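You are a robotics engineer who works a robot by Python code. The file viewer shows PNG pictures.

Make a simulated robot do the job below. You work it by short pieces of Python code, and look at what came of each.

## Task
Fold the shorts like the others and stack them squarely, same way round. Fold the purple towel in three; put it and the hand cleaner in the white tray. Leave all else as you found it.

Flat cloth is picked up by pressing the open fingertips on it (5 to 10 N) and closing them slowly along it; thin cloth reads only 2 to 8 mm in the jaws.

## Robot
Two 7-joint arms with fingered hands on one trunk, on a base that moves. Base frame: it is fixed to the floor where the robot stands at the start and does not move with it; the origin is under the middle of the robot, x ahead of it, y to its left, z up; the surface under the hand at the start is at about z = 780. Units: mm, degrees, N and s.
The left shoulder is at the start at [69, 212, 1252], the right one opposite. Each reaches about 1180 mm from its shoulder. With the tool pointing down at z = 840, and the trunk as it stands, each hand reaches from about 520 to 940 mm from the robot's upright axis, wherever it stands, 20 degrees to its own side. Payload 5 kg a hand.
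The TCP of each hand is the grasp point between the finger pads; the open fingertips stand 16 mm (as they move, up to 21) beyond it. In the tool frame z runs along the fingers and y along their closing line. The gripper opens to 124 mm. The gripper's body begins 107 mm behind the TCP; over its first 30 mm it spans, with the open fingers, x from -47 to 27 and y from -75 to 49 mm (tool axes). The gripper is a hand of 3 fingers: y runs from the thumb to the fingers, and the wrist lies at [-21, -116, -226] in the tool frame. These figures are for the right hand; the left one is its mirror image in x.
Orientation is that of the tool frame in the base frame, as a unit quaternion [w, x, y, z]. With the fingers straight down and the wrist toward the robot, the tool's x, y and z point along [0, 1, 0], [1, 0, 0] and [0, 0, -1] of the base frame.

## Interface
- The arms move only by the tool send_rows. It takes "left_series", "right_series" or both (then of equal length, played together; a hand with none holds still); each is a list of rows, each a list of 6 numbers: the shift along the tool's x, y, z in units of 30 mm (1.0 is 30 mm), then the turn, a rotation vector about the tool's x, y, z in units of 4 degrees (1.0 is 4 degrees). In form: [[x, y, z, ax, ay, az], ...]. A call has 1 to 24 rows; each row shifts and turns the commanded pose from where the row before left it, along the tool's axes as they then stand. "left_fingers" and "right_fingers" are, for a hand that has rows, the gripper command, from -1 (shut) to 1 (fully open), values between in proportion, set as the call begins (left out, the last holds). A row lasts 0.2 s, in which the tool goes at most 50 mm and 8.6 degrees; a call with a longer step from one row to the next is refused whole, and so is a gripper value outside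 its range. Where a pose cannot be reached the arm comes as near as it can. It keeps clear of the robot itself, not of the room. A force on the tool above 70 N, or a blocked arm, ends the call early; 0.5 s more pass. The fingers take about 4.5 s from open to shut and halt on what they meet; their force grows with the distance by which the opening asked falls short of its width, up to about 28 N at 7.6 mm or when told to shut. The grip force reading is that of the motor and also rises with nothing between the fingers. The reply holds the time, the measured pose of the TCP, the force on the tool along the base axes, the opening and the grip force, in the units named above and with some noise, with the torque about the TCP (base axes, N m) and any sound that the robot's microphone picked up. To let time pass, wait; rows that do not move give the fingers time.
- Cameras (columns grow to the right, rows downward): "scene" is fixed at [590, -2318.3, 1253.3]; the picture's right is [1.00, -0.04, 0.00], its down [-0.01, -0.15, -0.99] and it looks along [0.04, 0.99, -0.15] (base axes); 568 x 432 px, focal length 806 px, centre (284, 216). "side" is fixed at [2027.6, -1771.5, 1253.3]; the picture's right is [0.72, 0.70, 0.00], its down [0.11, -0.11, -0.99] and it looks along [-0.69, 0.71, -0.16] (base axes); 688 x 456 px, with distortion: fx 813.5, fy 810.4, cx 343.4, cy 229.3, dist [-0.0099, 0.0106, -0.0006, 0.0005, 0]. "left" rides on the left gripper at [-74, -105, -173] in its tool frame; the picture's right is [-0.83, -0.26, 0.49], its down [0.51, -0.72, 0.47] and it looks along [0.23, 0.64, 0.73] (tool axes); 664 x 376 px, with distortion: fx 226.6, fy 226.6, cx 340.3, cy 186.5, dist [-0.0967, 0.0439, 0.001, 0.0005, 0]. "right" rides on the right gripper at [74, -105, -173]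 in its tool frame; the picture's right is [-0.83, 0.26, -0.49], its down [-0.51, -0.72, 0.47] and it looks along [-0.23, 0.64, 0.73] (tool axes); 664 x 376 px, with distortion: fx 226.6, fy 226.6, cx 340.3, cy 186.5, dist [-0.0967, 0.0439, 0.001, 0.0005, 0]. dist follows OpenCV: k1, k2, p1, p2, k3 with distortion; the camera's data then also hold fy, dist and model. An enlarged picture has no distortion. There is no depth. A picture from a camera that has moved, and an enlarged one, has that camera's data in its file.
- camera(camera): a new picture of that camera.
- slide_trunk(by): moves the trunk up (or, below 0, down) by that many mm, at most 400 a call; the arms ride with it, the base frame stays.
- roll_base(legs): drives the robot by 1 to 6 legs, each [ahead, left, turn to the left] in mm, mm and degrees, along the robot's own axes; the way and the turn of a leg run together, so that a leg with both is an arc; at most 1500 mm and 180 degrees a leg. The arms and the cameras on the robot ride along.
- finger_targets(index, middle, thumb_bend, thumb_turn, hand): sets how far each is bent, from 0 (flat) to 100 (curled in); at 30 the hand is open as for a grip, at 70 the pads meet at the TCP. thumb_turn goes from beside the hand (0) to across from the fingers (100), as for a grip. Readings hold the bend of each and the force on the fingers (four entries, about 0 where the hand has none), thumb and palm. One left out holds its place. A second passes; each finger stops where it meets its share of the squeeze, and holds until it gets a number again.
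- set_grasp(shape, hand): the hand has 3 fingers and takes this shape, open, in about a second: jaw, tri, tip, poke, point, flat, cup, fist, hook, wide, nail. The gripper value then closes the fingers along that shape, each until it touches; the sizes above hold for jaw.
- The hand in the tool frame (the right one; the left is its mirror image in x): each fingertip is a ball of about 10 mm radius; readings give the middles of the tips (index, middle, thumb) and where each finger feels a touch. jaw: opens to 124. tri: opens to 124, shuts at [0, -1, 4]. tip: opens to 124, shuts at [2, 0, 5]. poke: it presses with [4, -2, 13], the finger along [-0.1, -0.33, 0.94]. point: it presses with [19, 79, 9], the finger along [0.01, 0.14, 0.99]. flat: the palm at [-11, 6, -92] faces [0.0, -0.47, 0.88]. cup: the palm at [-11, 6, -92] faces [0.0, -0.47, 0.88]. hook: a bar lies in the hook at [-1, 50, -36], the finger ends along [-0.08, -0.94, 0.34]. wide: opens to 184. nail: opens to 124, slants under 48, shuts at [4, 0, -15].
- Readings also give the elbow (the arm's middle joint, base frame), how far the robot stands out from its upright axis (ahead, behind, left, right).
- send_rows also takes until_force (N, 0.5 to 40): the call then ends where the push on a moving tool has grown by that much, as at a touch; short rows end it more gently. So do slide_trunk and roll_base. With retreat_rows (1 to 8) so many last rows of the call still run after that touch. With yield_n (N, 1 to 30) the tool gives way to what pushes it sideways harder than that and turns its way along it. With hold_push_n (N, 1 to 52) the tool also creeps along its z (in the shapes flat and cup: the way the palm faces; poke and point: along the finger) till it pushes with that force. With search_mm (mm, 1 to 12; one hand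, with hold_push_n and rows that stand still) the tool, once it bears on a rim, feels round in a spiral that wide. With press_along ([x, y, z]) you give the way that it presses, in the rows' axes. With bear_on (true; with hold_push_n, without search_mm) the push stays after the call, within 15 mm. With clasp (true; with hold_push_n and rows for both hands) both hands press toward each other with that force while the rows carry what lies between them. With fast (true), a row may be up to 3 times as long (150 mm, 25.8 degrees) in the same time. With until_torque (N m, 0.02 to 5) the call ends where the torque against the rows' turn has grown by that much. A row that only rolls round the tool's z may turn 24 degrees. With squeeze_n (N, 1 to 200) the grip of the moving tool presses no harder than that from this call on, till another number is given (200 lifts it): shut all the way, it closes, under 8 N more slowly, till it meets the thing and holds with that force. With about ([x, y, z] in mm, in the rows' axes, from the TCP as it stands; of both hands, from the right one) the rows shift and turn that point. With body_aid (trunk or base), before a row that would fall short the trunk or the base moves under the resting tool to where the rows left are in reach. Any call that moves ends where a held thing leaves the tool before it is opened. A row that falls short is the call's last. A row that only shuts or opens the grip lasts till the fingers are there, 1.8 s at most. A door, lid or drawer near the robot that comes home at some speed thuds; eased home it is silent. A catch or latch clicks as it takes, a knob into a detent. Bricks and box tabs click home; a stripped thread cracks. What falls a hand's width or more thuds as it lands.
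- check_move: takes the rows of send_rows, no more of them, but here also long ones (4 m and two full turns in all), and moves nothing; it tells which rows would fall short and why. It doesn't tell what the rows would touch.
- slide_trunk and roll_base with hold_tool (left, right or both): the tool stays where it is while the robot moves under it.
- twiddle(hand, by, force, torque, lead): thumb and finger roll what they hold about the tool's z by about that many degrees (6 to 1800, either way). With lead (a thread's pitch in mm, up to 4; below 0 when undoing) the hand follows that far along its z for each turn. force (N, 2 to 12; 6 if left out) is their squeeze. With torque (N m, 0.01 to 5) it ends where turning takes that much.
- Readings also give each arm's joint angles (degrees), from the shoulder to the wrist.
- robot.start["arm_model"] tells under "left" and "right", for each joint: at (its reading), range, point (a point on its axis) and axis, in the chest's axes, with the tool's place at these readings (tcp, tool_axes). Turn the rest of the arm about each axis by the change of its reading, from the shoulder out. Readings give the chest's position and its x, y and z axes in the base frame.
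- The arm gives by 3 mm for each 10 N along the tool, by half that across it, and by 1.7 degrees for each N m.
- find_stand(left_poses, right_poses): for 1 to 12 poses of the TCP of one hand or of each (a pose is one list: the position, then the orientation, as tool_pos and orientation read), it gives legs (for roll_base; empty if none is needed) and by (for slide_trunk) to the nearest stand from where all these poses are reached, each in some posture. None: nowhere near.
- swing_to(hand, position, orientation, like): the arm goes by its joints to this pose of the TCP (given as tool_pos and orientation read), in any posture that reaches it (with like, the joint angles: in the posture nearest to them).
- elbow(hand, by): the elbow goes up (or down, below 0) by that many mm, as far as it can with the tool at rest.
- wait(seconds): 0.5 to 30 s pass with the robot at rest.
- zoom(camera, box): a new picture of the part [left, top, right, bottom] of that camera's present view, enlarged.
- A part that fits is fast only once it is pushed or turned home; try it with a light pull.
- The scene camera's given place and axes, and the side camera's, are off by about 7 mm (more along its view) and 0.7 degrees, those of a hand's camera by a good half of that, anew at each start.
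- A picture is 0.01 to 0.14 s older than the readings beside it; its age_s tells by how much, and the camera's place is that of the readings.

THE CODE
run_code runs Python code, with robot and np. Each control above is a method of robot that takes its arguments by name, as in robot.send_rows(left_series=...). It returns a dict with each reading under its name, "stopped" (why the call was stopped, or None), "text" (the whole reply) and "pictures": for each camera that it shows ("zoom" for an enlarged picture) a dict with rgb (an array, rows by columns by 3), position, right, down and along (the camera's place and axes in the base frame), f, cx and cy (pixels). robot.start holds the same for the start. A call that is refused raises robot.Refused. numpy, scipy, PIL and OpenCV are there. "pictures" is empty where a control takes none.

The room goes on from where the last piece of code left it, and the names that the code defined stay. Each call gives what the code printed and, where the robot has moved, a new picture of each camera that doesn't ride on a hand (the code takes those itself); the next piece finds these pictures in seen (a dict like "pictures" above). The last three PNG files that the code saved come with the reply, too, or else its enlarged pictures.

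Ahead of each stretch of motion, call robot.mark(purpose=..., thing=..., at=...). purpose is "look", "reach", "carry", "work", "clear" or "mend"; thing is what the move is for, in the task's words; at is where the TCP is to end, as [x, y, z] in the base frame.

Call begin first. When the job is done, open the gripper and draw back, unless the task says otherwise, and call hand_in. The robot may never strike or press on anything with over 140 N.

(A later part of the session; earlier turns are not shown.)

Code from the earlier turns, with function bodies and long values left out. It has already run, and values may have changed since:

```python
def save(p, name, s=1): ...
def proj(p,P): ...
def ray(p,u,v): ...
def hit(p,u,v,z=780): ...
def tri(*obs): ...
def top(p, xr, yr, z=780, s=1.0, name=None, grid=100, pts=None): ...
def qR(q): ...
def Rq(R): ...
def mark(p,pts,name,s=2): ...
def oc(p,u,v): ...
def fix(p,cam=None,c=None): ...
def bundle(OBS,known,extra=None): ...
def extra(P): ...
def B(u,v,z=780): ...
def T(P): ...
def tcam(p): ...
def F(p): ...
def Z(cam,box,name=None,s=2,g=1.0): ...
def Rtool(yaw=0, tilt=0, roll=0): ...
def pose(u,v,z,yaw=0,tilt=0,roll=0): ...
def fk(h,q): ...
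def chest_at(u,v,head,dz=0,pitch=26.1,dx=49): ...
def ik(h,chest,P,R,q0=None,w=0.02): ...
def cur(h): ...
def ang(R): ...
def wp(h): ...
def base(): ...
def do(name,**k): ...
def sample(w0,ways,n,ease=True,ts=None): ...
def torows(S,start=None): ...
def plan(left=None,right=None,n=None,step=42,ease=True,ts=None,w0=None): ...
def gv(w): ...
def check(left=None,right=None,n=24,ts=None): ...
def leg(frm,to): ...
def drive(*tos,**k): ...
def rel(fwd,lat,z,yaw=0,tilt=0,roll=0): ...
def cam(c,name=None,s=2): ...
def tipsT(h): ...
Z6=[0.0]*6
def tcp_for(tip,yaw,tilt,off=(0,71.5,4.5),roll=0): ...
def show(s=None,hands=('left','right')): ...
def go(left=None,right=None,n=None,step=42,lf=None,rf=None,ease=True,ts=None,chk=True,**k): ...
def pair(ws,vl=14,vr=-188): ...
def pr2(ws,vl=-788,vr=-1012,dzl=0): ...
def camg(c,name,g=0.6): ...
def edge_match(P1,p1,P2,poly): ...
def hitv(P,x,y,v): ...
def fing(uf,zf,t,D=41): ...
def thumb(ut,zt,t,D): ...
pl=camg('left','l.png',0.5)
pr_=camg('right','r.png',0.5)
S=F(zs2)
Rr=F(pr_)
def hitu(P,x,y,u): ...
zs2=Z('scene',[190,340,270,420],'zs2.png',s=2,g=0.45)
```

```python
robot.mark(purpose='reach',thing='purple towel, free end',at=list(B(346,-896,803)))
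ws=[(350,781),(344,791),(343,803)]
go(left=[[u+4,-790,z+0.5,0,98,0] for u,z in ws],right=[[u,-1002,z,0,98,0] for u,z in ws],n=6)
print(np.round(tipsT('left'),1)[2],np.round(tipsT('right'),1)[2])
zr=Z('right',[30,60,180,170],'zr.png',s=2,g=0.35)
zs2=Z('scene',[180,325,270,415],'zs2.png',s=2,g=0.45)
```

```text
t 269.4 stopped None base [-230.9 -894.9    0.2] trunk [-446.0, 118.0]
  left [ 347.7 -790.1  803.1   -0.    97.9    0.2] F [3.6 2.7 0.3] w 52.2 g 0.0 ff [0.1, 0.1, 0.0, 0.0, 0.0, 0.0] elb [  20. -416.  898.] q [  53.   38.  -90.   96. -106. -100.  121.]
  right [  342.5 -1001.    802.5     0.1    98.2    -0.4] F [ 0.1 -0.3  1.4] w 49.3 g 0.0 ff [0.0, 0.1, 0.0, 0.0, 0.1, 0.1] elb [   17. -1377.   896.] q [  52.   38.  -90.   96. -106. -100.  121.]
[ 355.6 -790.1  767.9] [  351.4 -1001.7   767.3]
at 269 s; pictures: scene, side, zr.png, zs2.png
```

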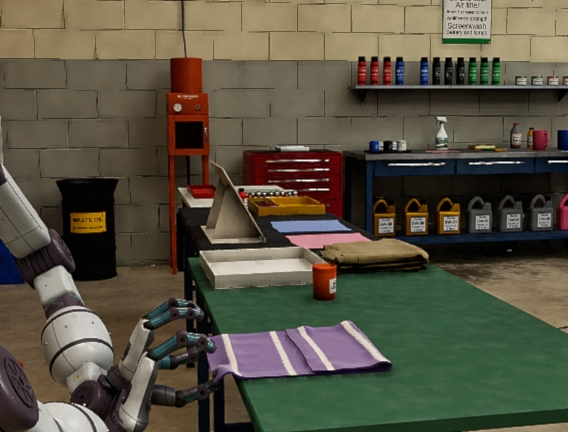

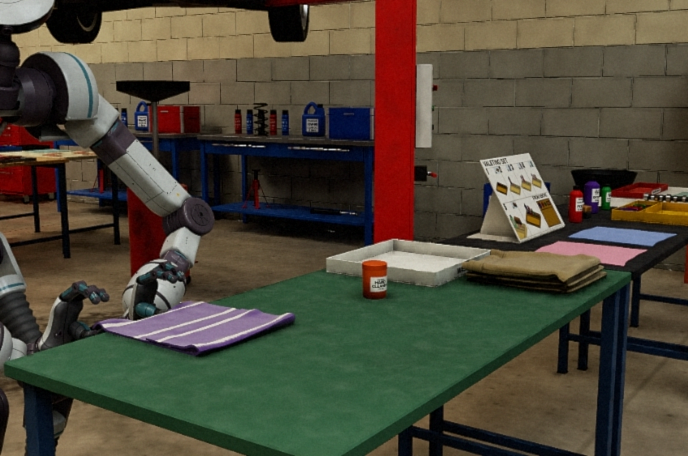

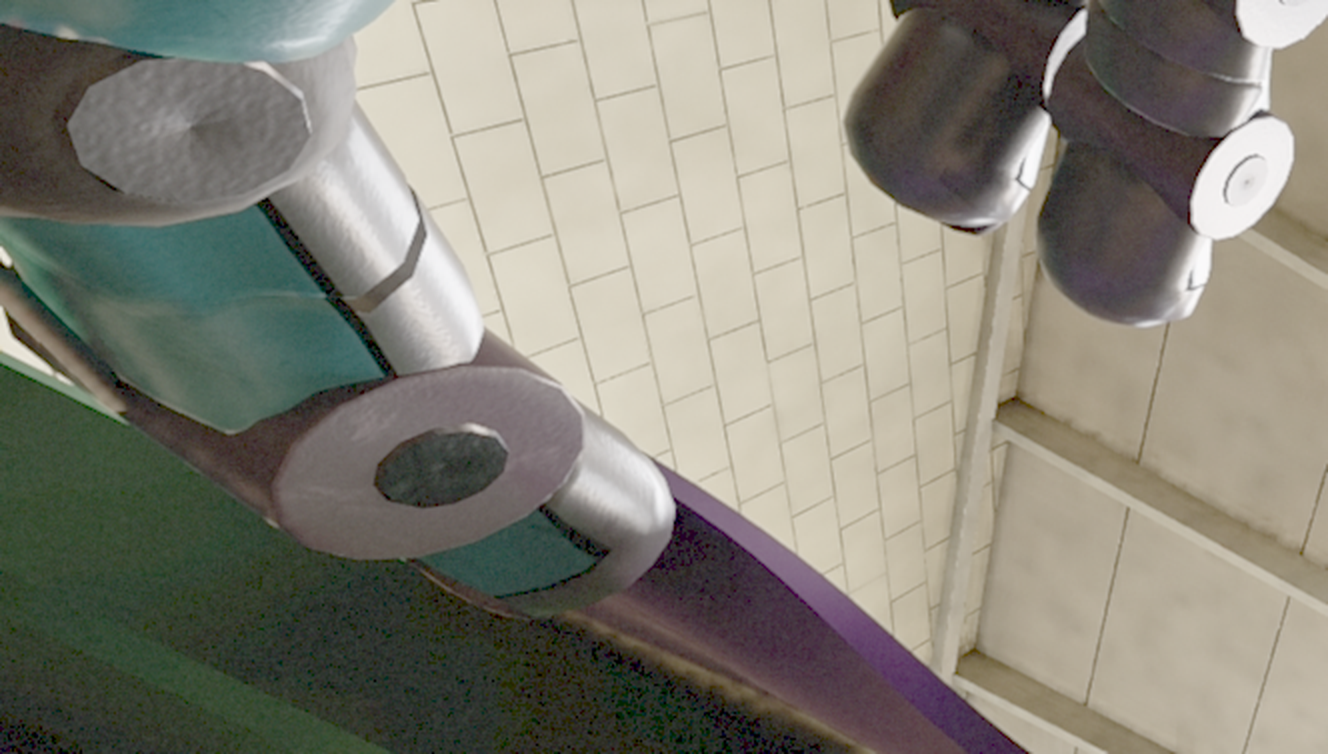

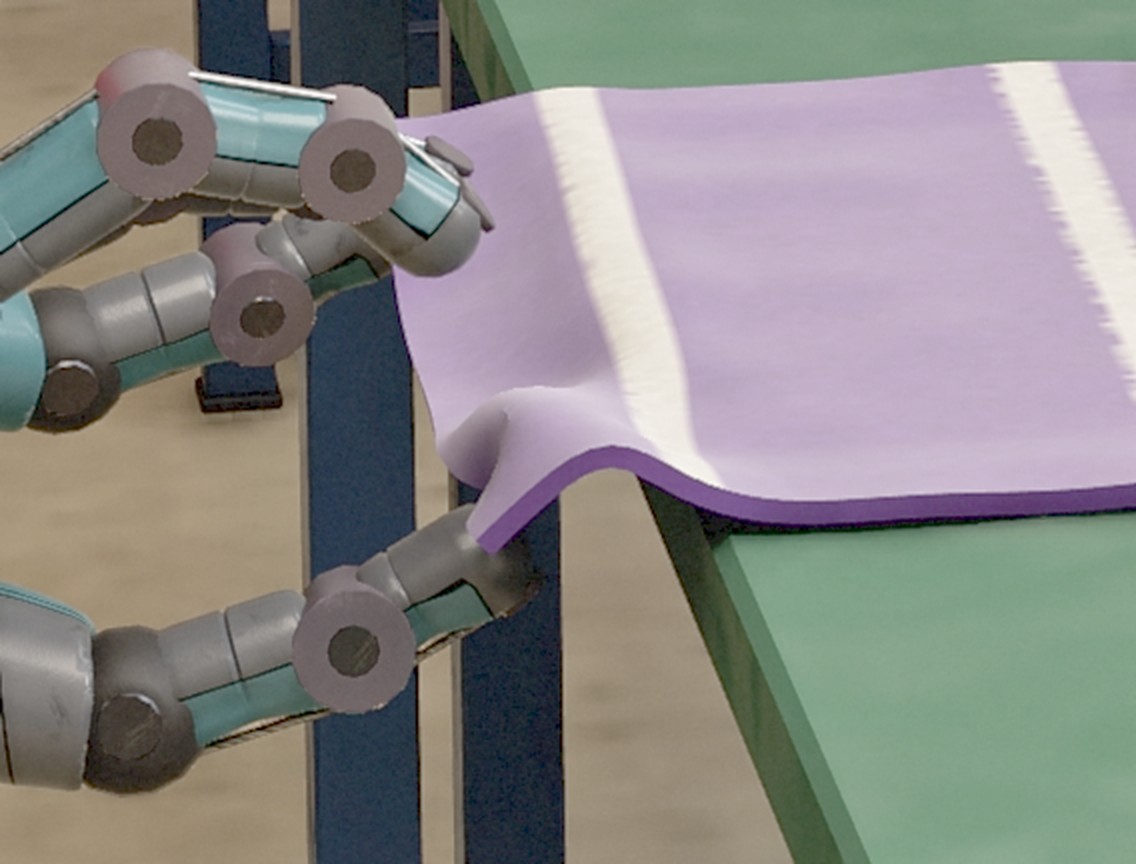

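```python
robot.mark(purpose='reach',thing='purple towel, free end',at=list(B(352,-914,810)))
go(left=[[354,-808,809,0,98,0]],right=[[347,-1020,810,0,98,0]],n=4)
print(np.round(tipsT('left'),1)[2],np.round(tipsT('right'),1)[2])
zr=Z('right',[30,60,180,170],'zr.png',s=2,g=0.35)
zs2=Z('scene',[180,325,270,415],'zs2.png',s=2,g=0.45)
zd=Z('side',[60,265,230,360],'zd.png',s=2,g=0.6)
```

```text
t 270.5 stopped None base [-231.  -894.9    0.2] trunk [-446.0, 118.0]
  left [ 352.7 -808.2  809.5   -0.    97.9    0.2] F [3.9 3.1 0.6] w 52.2 g 0.1 ff [0.1, 0.0, 0.0, 0.1, 0.1, 0.0] elb [  25. -427.  892.] q [  53.   37.  -90.   96. -106.  -99.  120.]
  right [  347.  -1020.4   810.7     0.2    98.4     0.1] F [-0.2 -0.5  1.3] w 49.3 g 0.0 ff [0.0, 0.0, 0.1, 0.0, 0.0, 0.0] elb [   14. -1390.   905.] q [  52.   40.  -89.   97. -106.  -99.  122.]
[ 360.6 -808.2  774.3] [  356.  -1020.8   775.5]
at 271 s; pictures: scene, side, zr.png, zs2.png, zd.png
```

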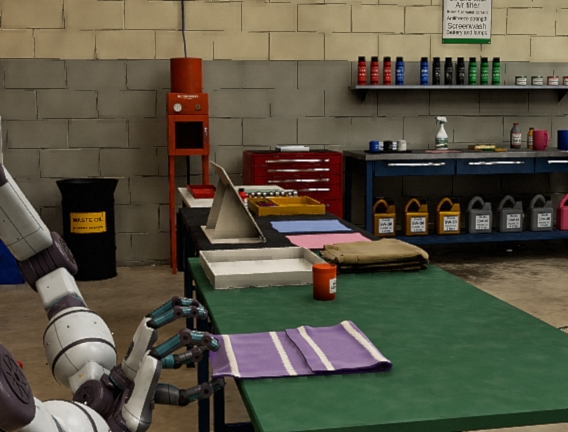

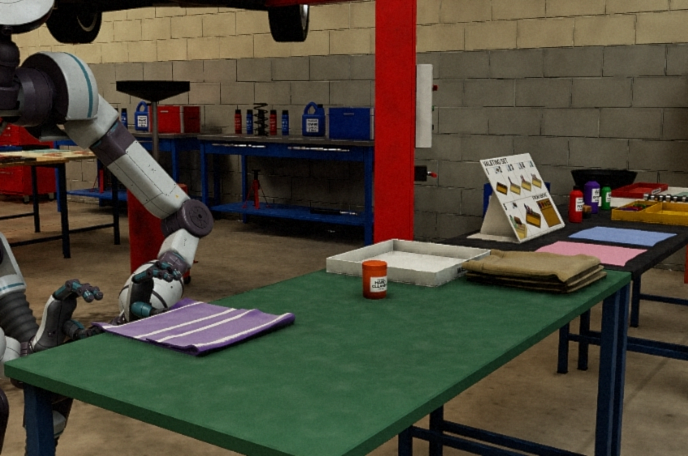

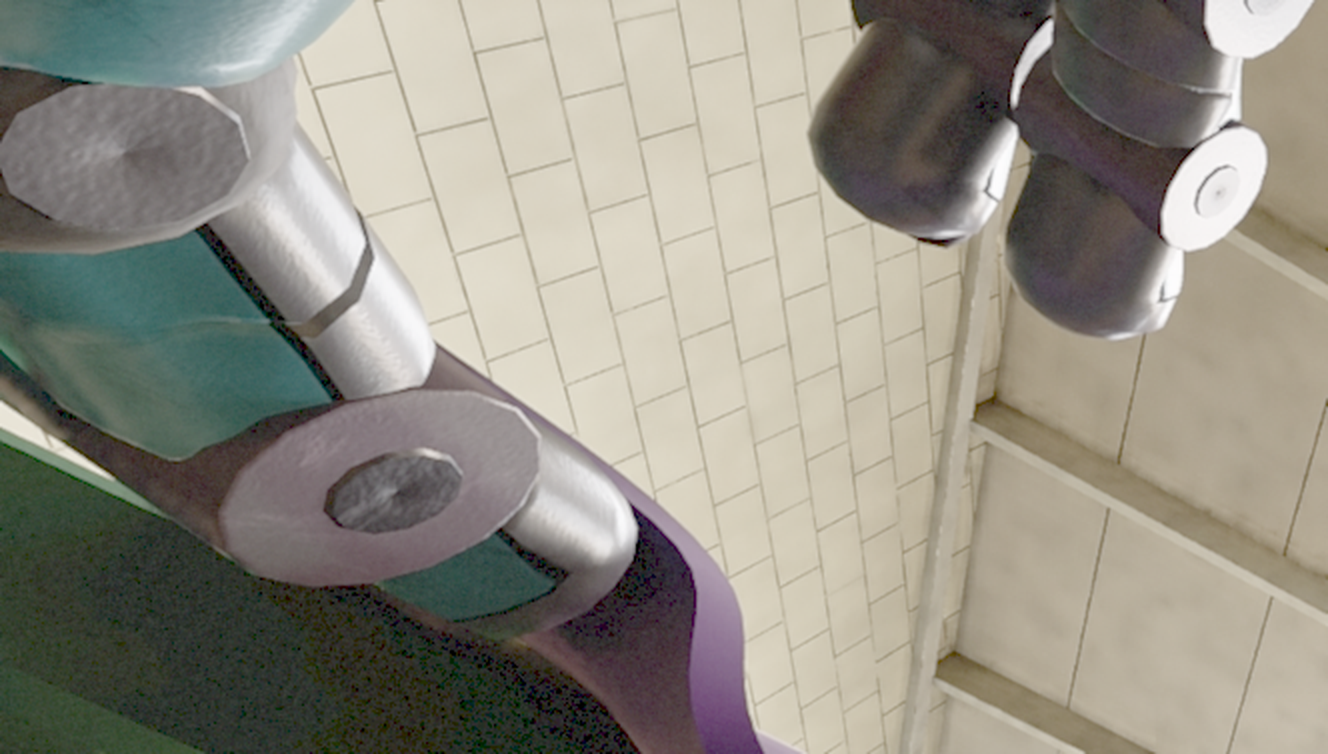

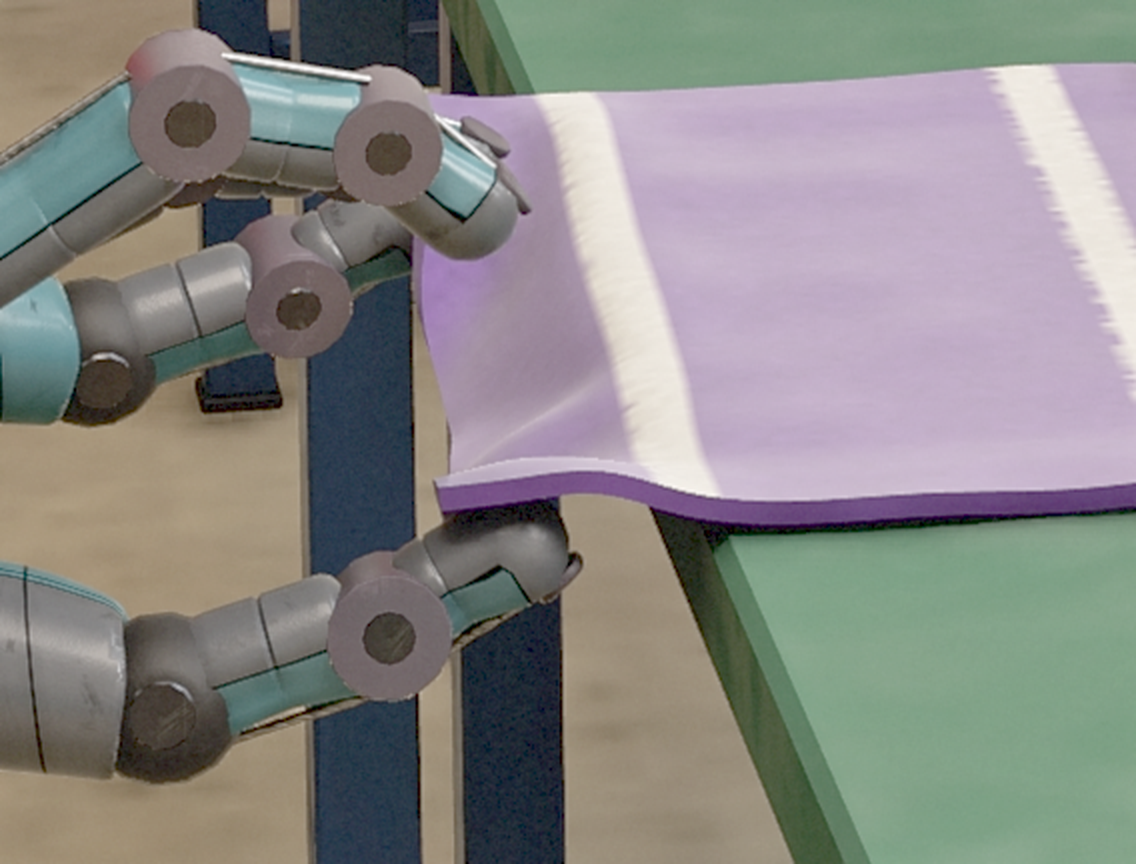

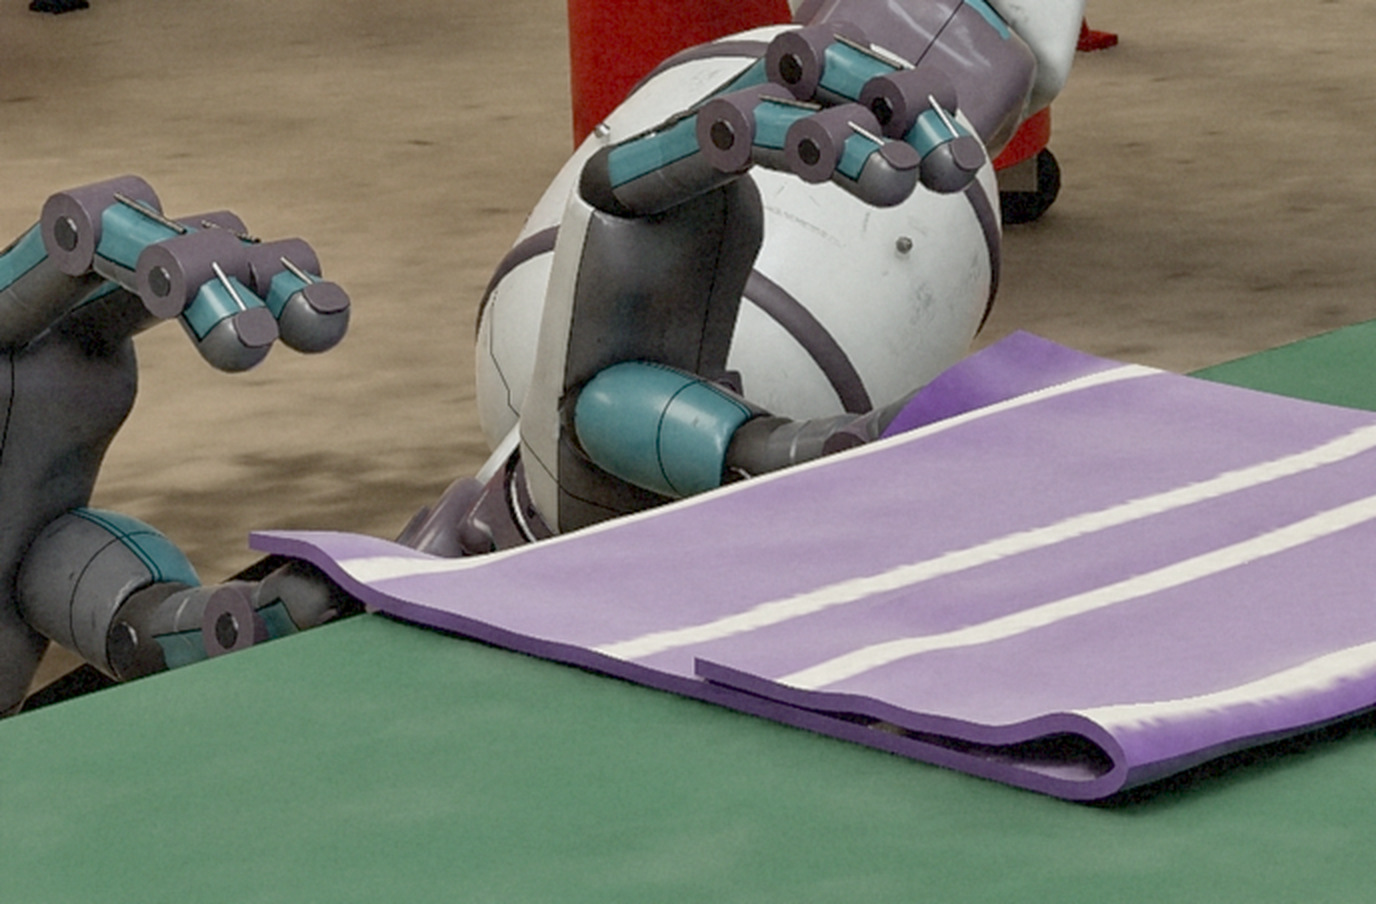

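```python
robot.mark(purpose='reach',thing='purple towel, free end',at=list(B(368,-895,808)))
go(left=[[371,-786,807,0,98,0]],right=[[366,-1002,807,0,98,0]],n=5)
print(np.round(tipsT('left'),1)[2],np.round(tipsT('right'),1)[2])
zr=Z('right',[30,60,180,170],'zr.png',s=2,g=0.35)
zs2=Z('scene',[180,325,270,415],'zs2.png',s=2,g=0.45)
zd=Z('side',[60,265,230,360],'zd.png',s=2,g=0.6)
```

```text
t 272.0 stopped None base [-230.9 -894.9    0.2] trunk [-446.0, 118.0]
  left [ 371.9 -785.8  806.9    0.    98.3   -0.4] F [3.5 2.6 0.5] w 52.2 g 0.1 ff [0.0, 0.1, 0.0, 0.0, 0.0, 0.0] elb [  30. -420.  901.] q [  54.   38.  -90.   94. -104.  -99.  123.]
  right [  365.8 -1002.5   806.7    -0.3    97.8     0.2] F [-0.1 -0.1  1.4] w 49.3 g 0.1 ff [0.0, 0.1, 0.0, 0.1, 0.0, 0.1] elb [   27. -1373.   898.] q [  53.   38.  -89.   95. -104.  -99.  122.]
[ 380.1 -786.2  771.7] [  374.4 -1003.    771.4]
at 272 s; pictures: scene, side, zr.png, zs2.png, zd.png
```

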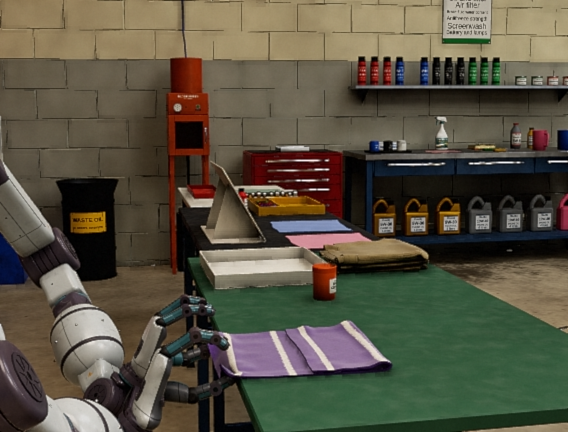

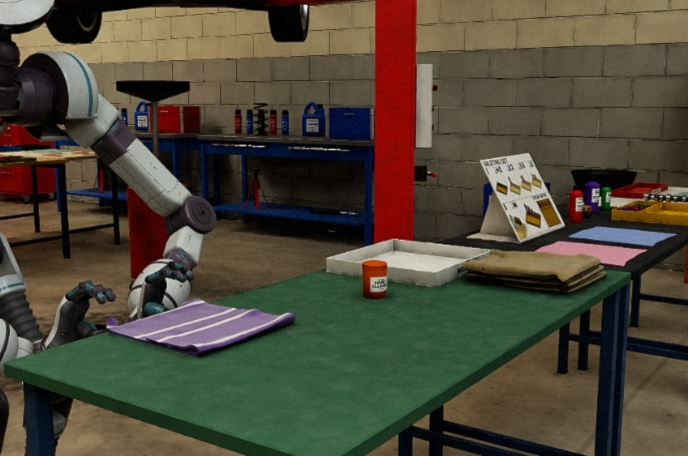

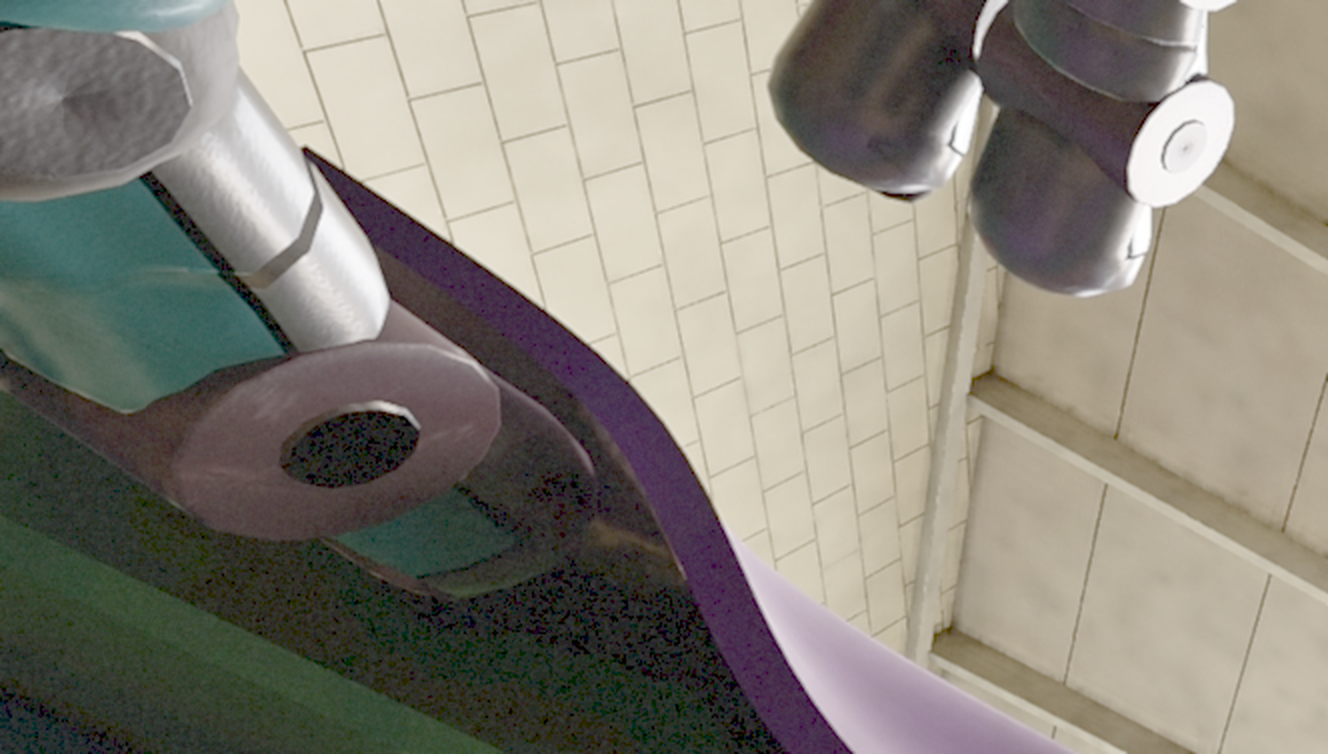

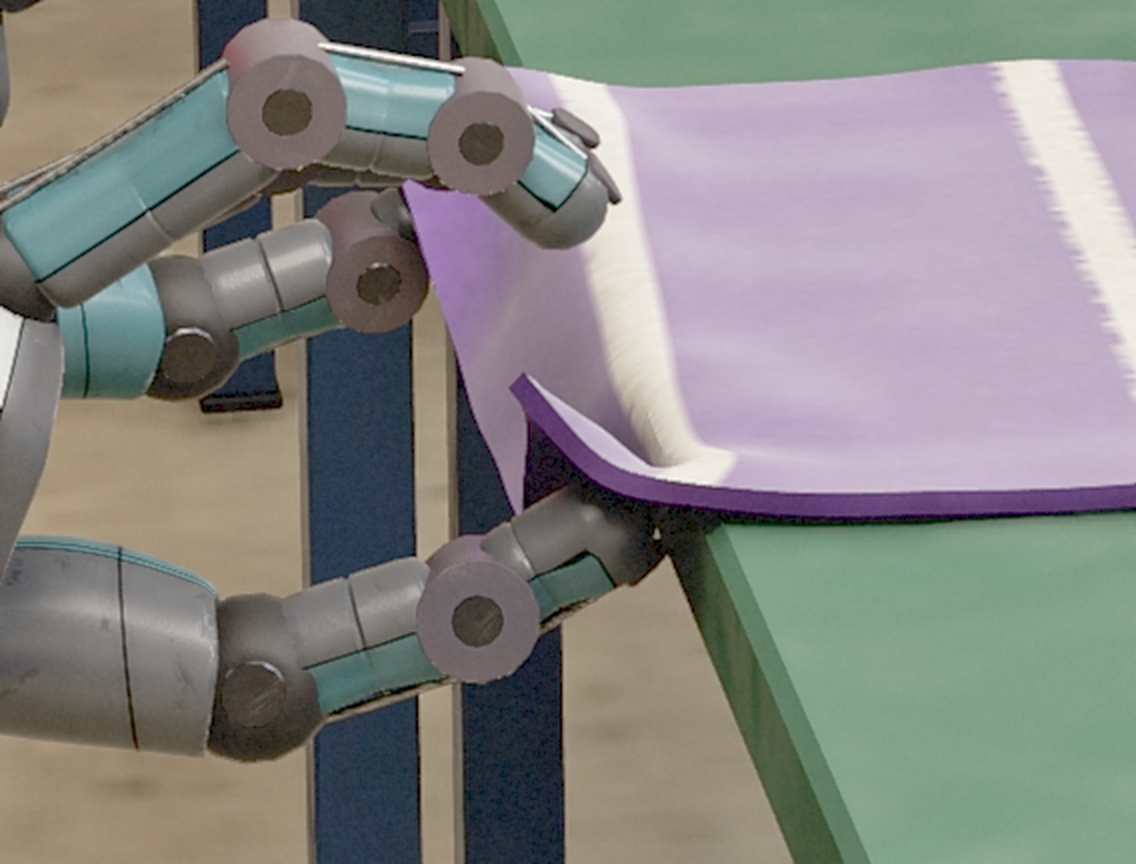

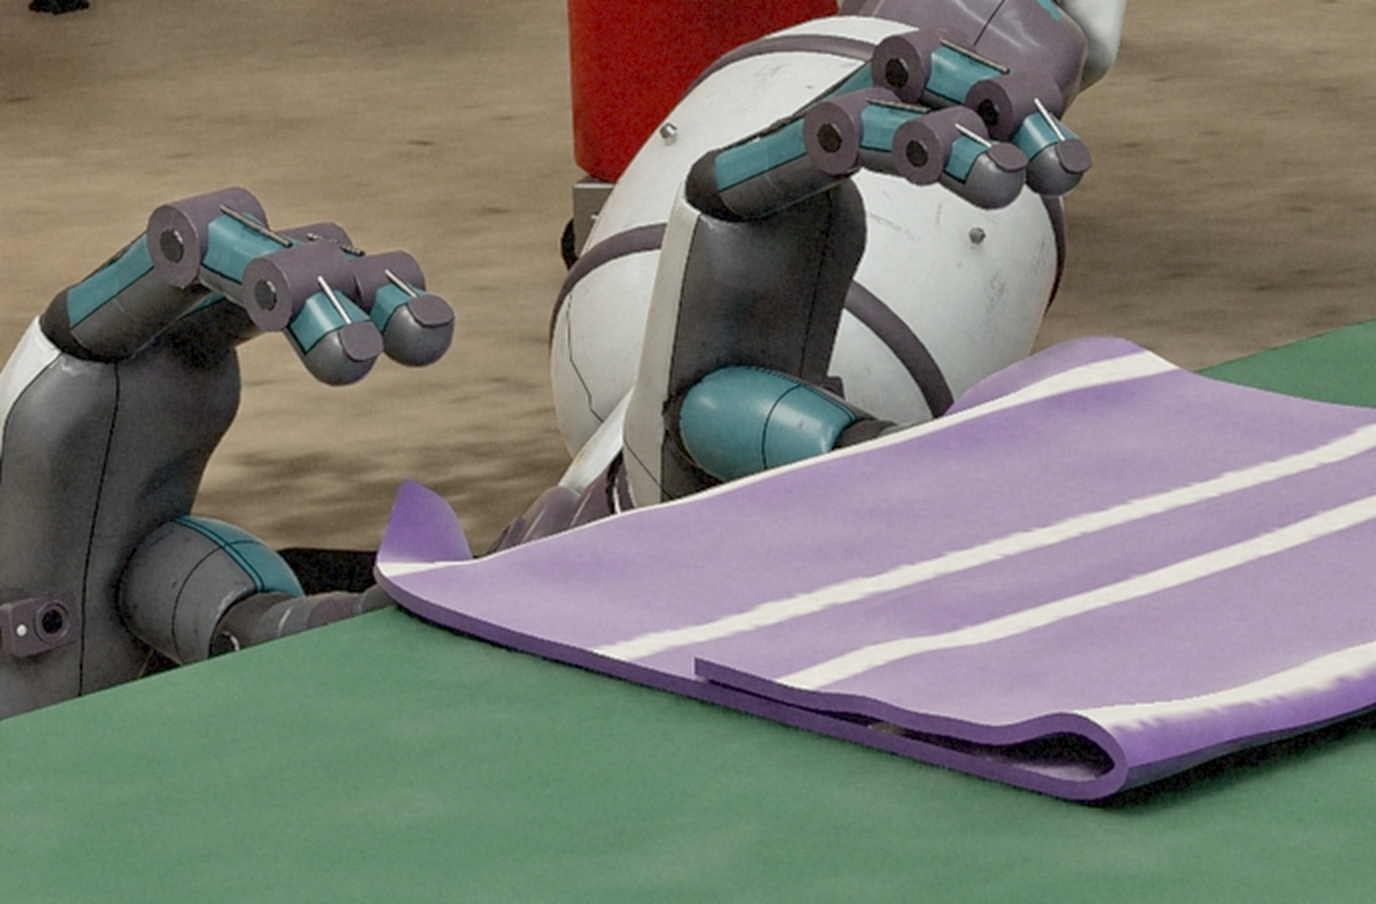

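```python
pl=camg('left','l.png',0.45)
zr=Z('right',[280,170,440,300],'zr.png',s=2,g=0.4)
zl=Z('left',[520,30,664,170],'zl.png',s=2,g=0.4)
```

```text
at 272 s; pictures: l.png, zr.png, zl.png
```

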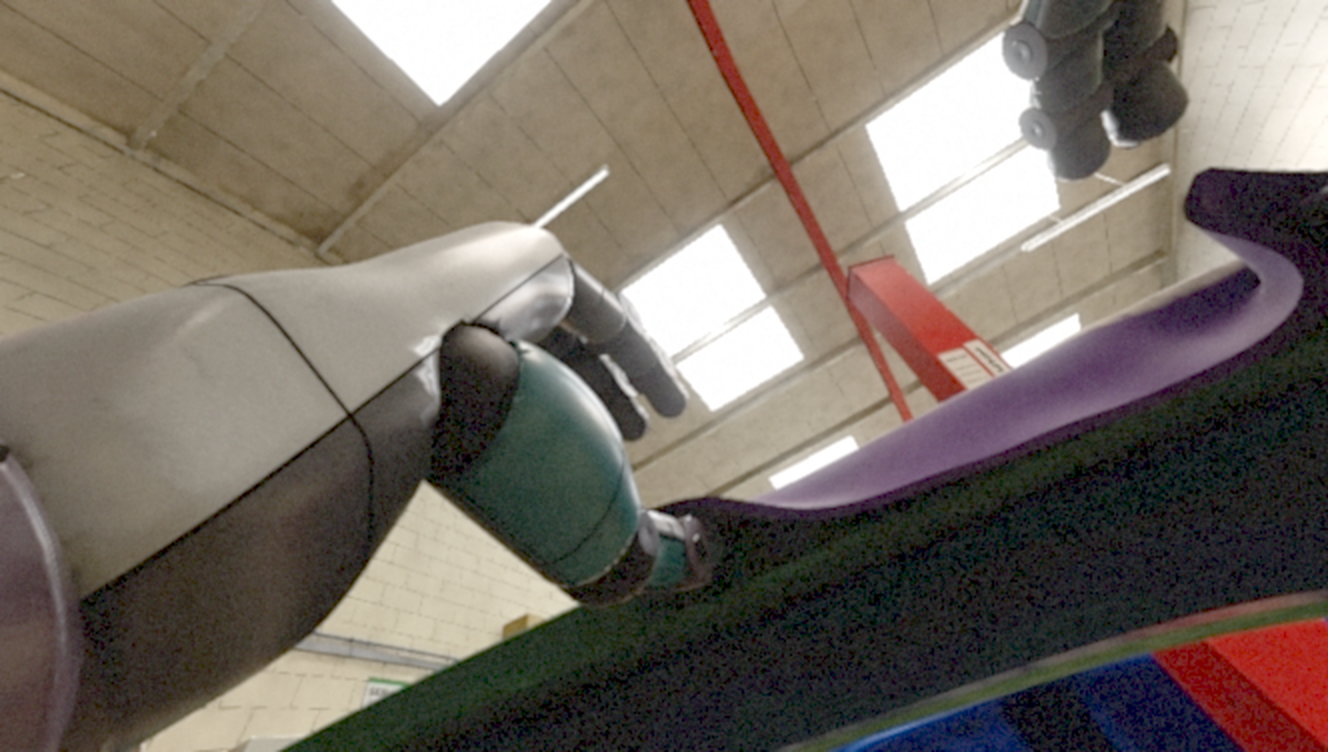

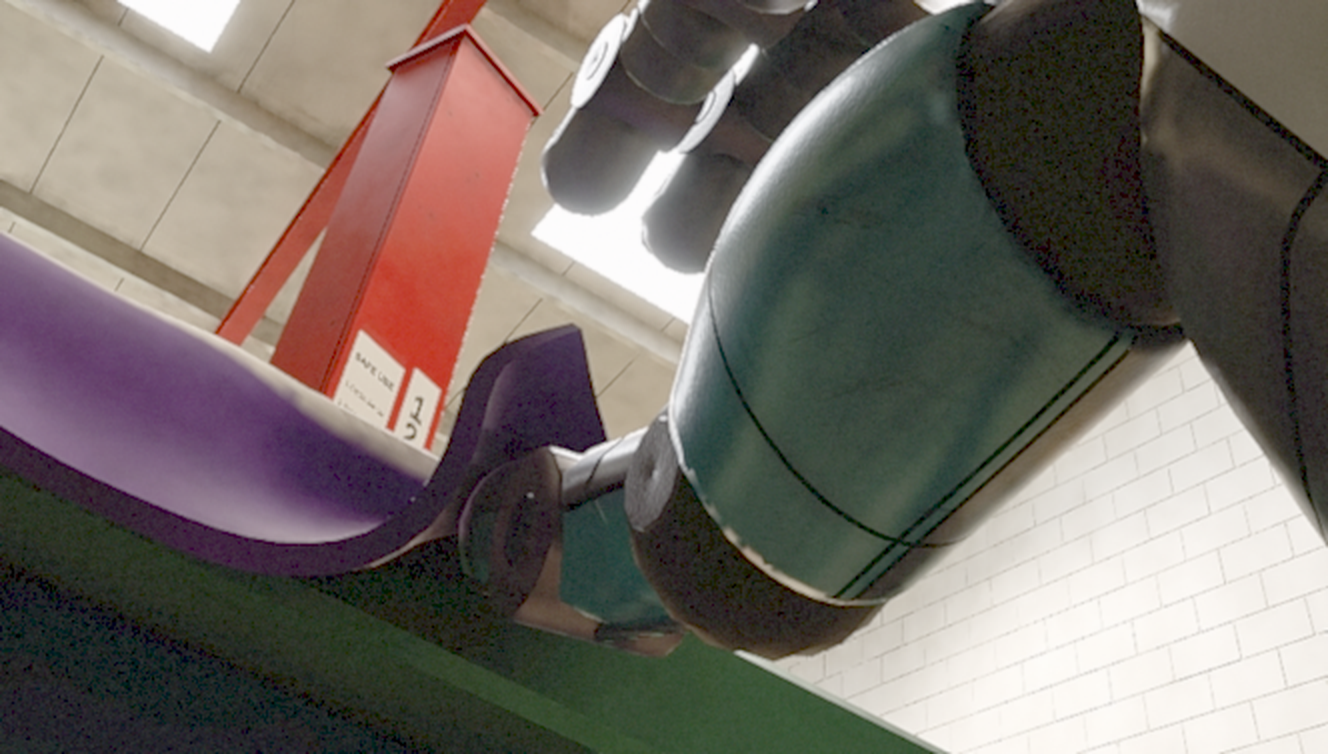

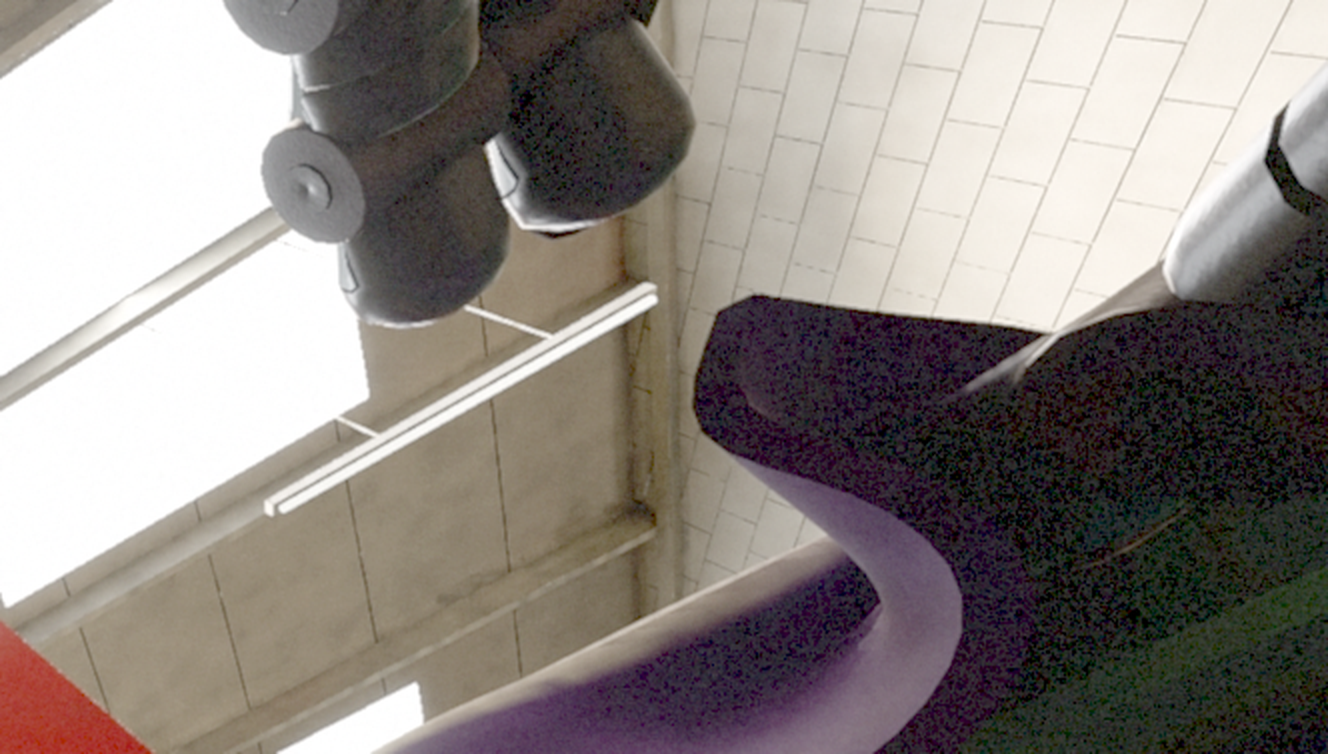

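```python
go(right=[[368,-1017,809,0,98,0]],n=3)
print(np.round(tipsT('left'),1)[2],np.round(tipsT('right'),1)[2])
zr=Z('right',[280,170,440,300],'zr.png',s=2,g=0.4)
zs2=Z('scene',[180,325,270,415],'zs2.png',s=2,g=0.45)
zd=Z('side',[60,265,230,360],'zd.png',s=2,g=0.6)
```

```text
t 273.1 stopped None base [-230.9 -894.9    0.2] trunk [-446.0, 118.0]
  right [  368.7 -1016.7   809.2     0.2    97.7    -0.2] F [ 0.2 -0.3  1.3] w 49.3 g 0.0 ff [0.1, 0.0, 0.1, 0.0, 0.0, 0.0] elb [   25. -1385.   906.] q [  54.   40.  -89.   95. -104.  -98.  123.]
[ 380.  -786.3  771.6] [  377.3 -1017.3   773.9]
at 273 s; pictures: scene, side, zr.png, zs2.png, zd.png
```

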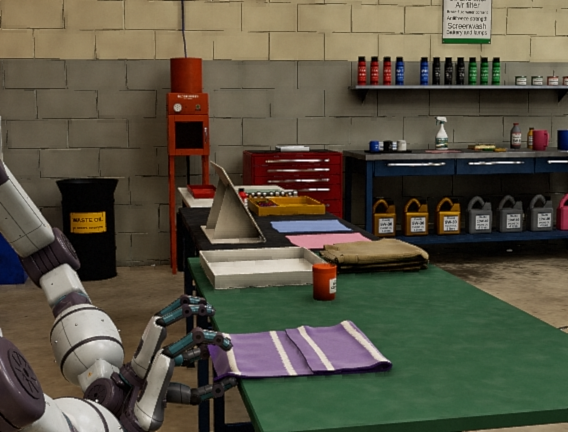

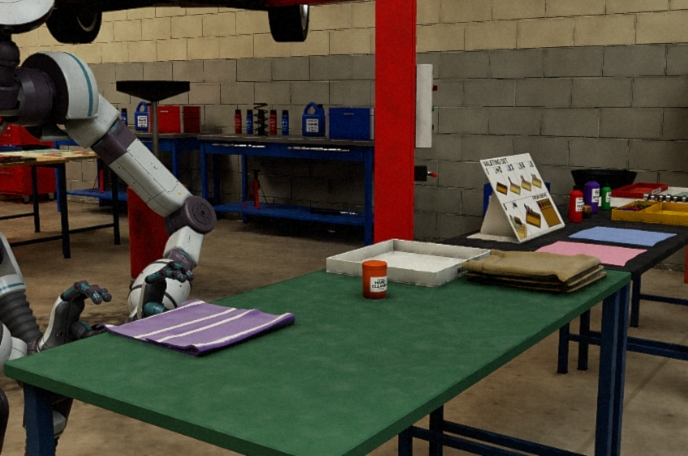

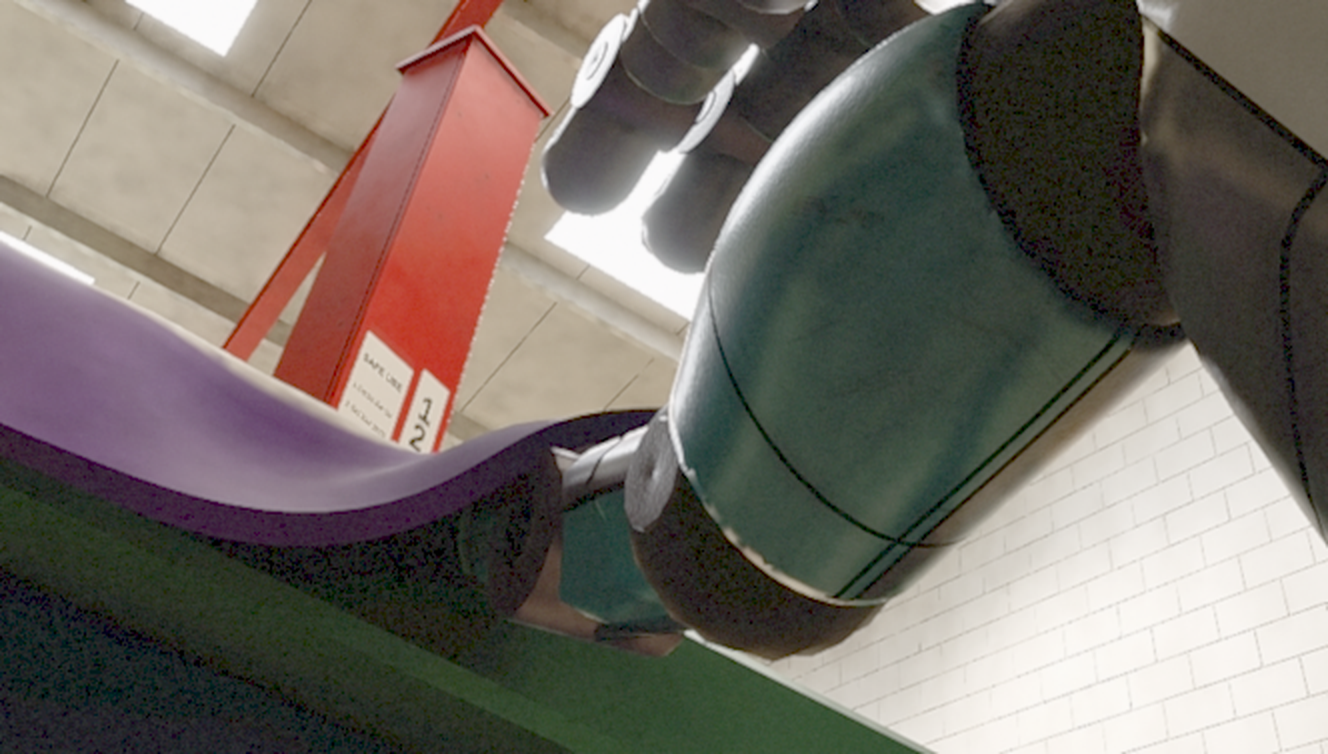

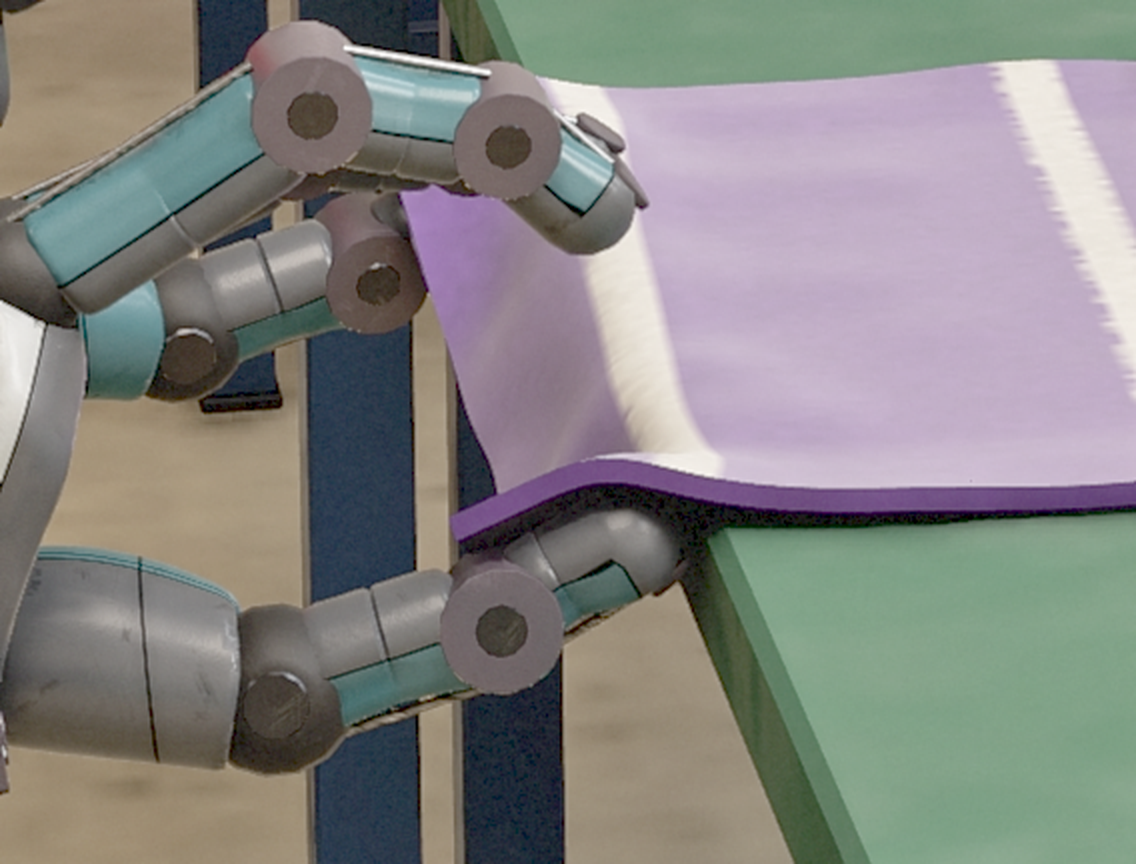

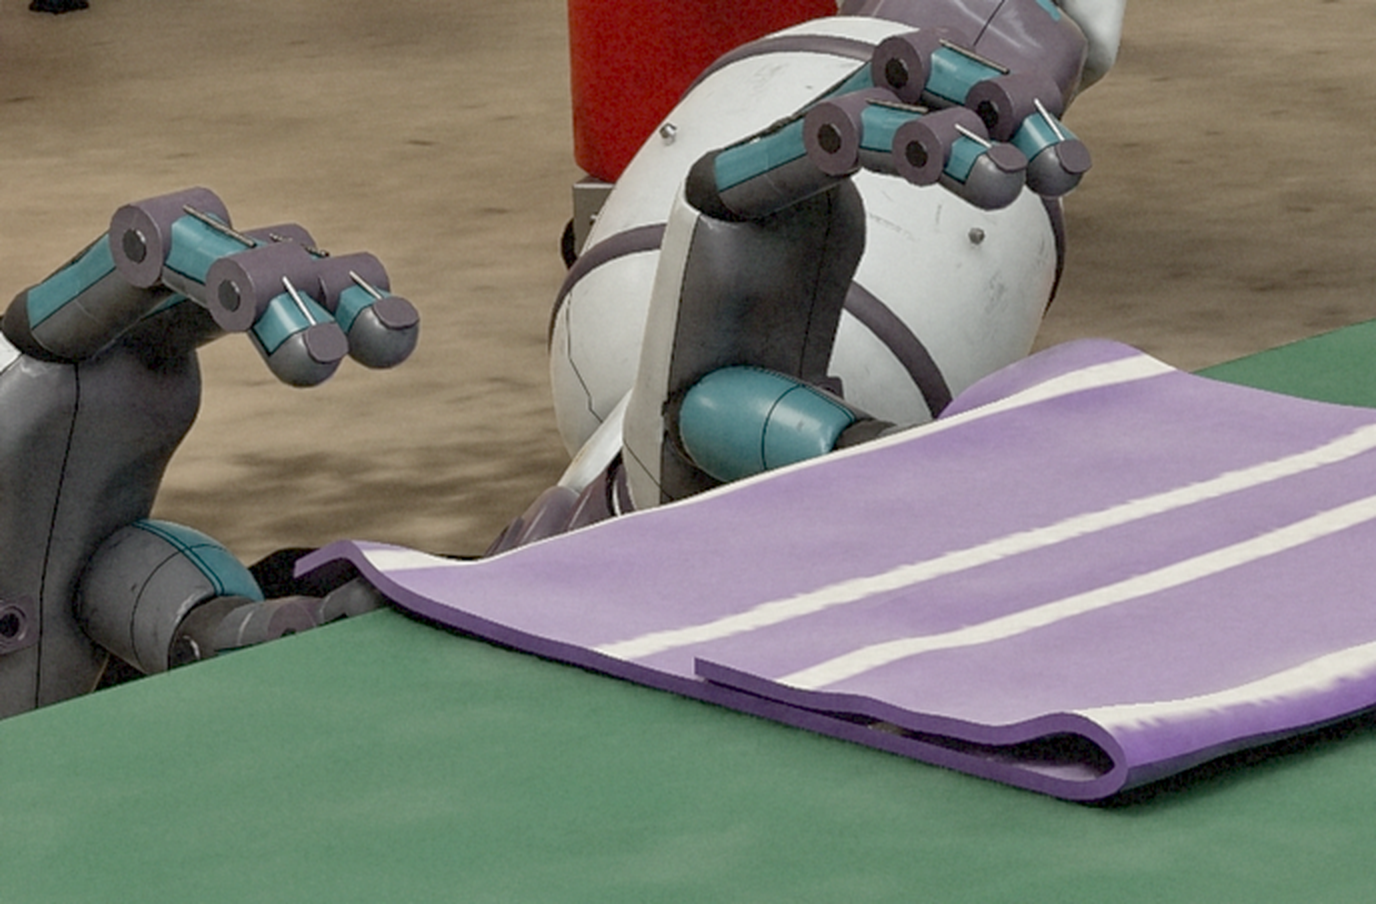

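```python
go(left=[[375,-786,789,0,97,0]],right=[[371,-1016,790,0,97,0]],n=8,lf=0,rf=0,ease=False,squeeze_n=20,quiet=True)
do('send_rows',left_series=[Z6],right_series=[Z6],left_fingers=-1,right_fingers=-1)
show()
zs=Z('scene',[180,290,420,420],'zs.png',s=2,g=0.6)
zd=Z('side',[60,265,310,370],'zd.png',s=2,g=0.6)
top(F(zd),(330,730),(-1080,-720),z=789,s=2,grid=50,name='t.png')
```

```text
t 276.3 stopped None base [-230.9 -894.9    0.2] trunk [-446.0, 118.0]
  left [ 374.2 -785.7  789.2   -0.    96.8   -0. ] F [3.6 2.5 0.7] w 0.0 g 20.3 ff [0.1, 0.0, 0.0, 0.0, 0.1, 0.0] elb [  28. -424.  896.] q [  54.   37.  -89.   92. -103.  -99.  124.]
  right [  370.2 -1015.7   789.8    -0.3    97.2    -0.1] F [0.  0.1 1.4] w 0.0 g 19.7 ff [0.0, 0.0, 0.1, 0.0, 0.1, 0.0] elb [   22. -1375.   898.] q [  53.   38.  -89.   92. -104.  -99.  124.]
at 277 s; pictures: scene, side, zs.png, zd.png, t.png
```

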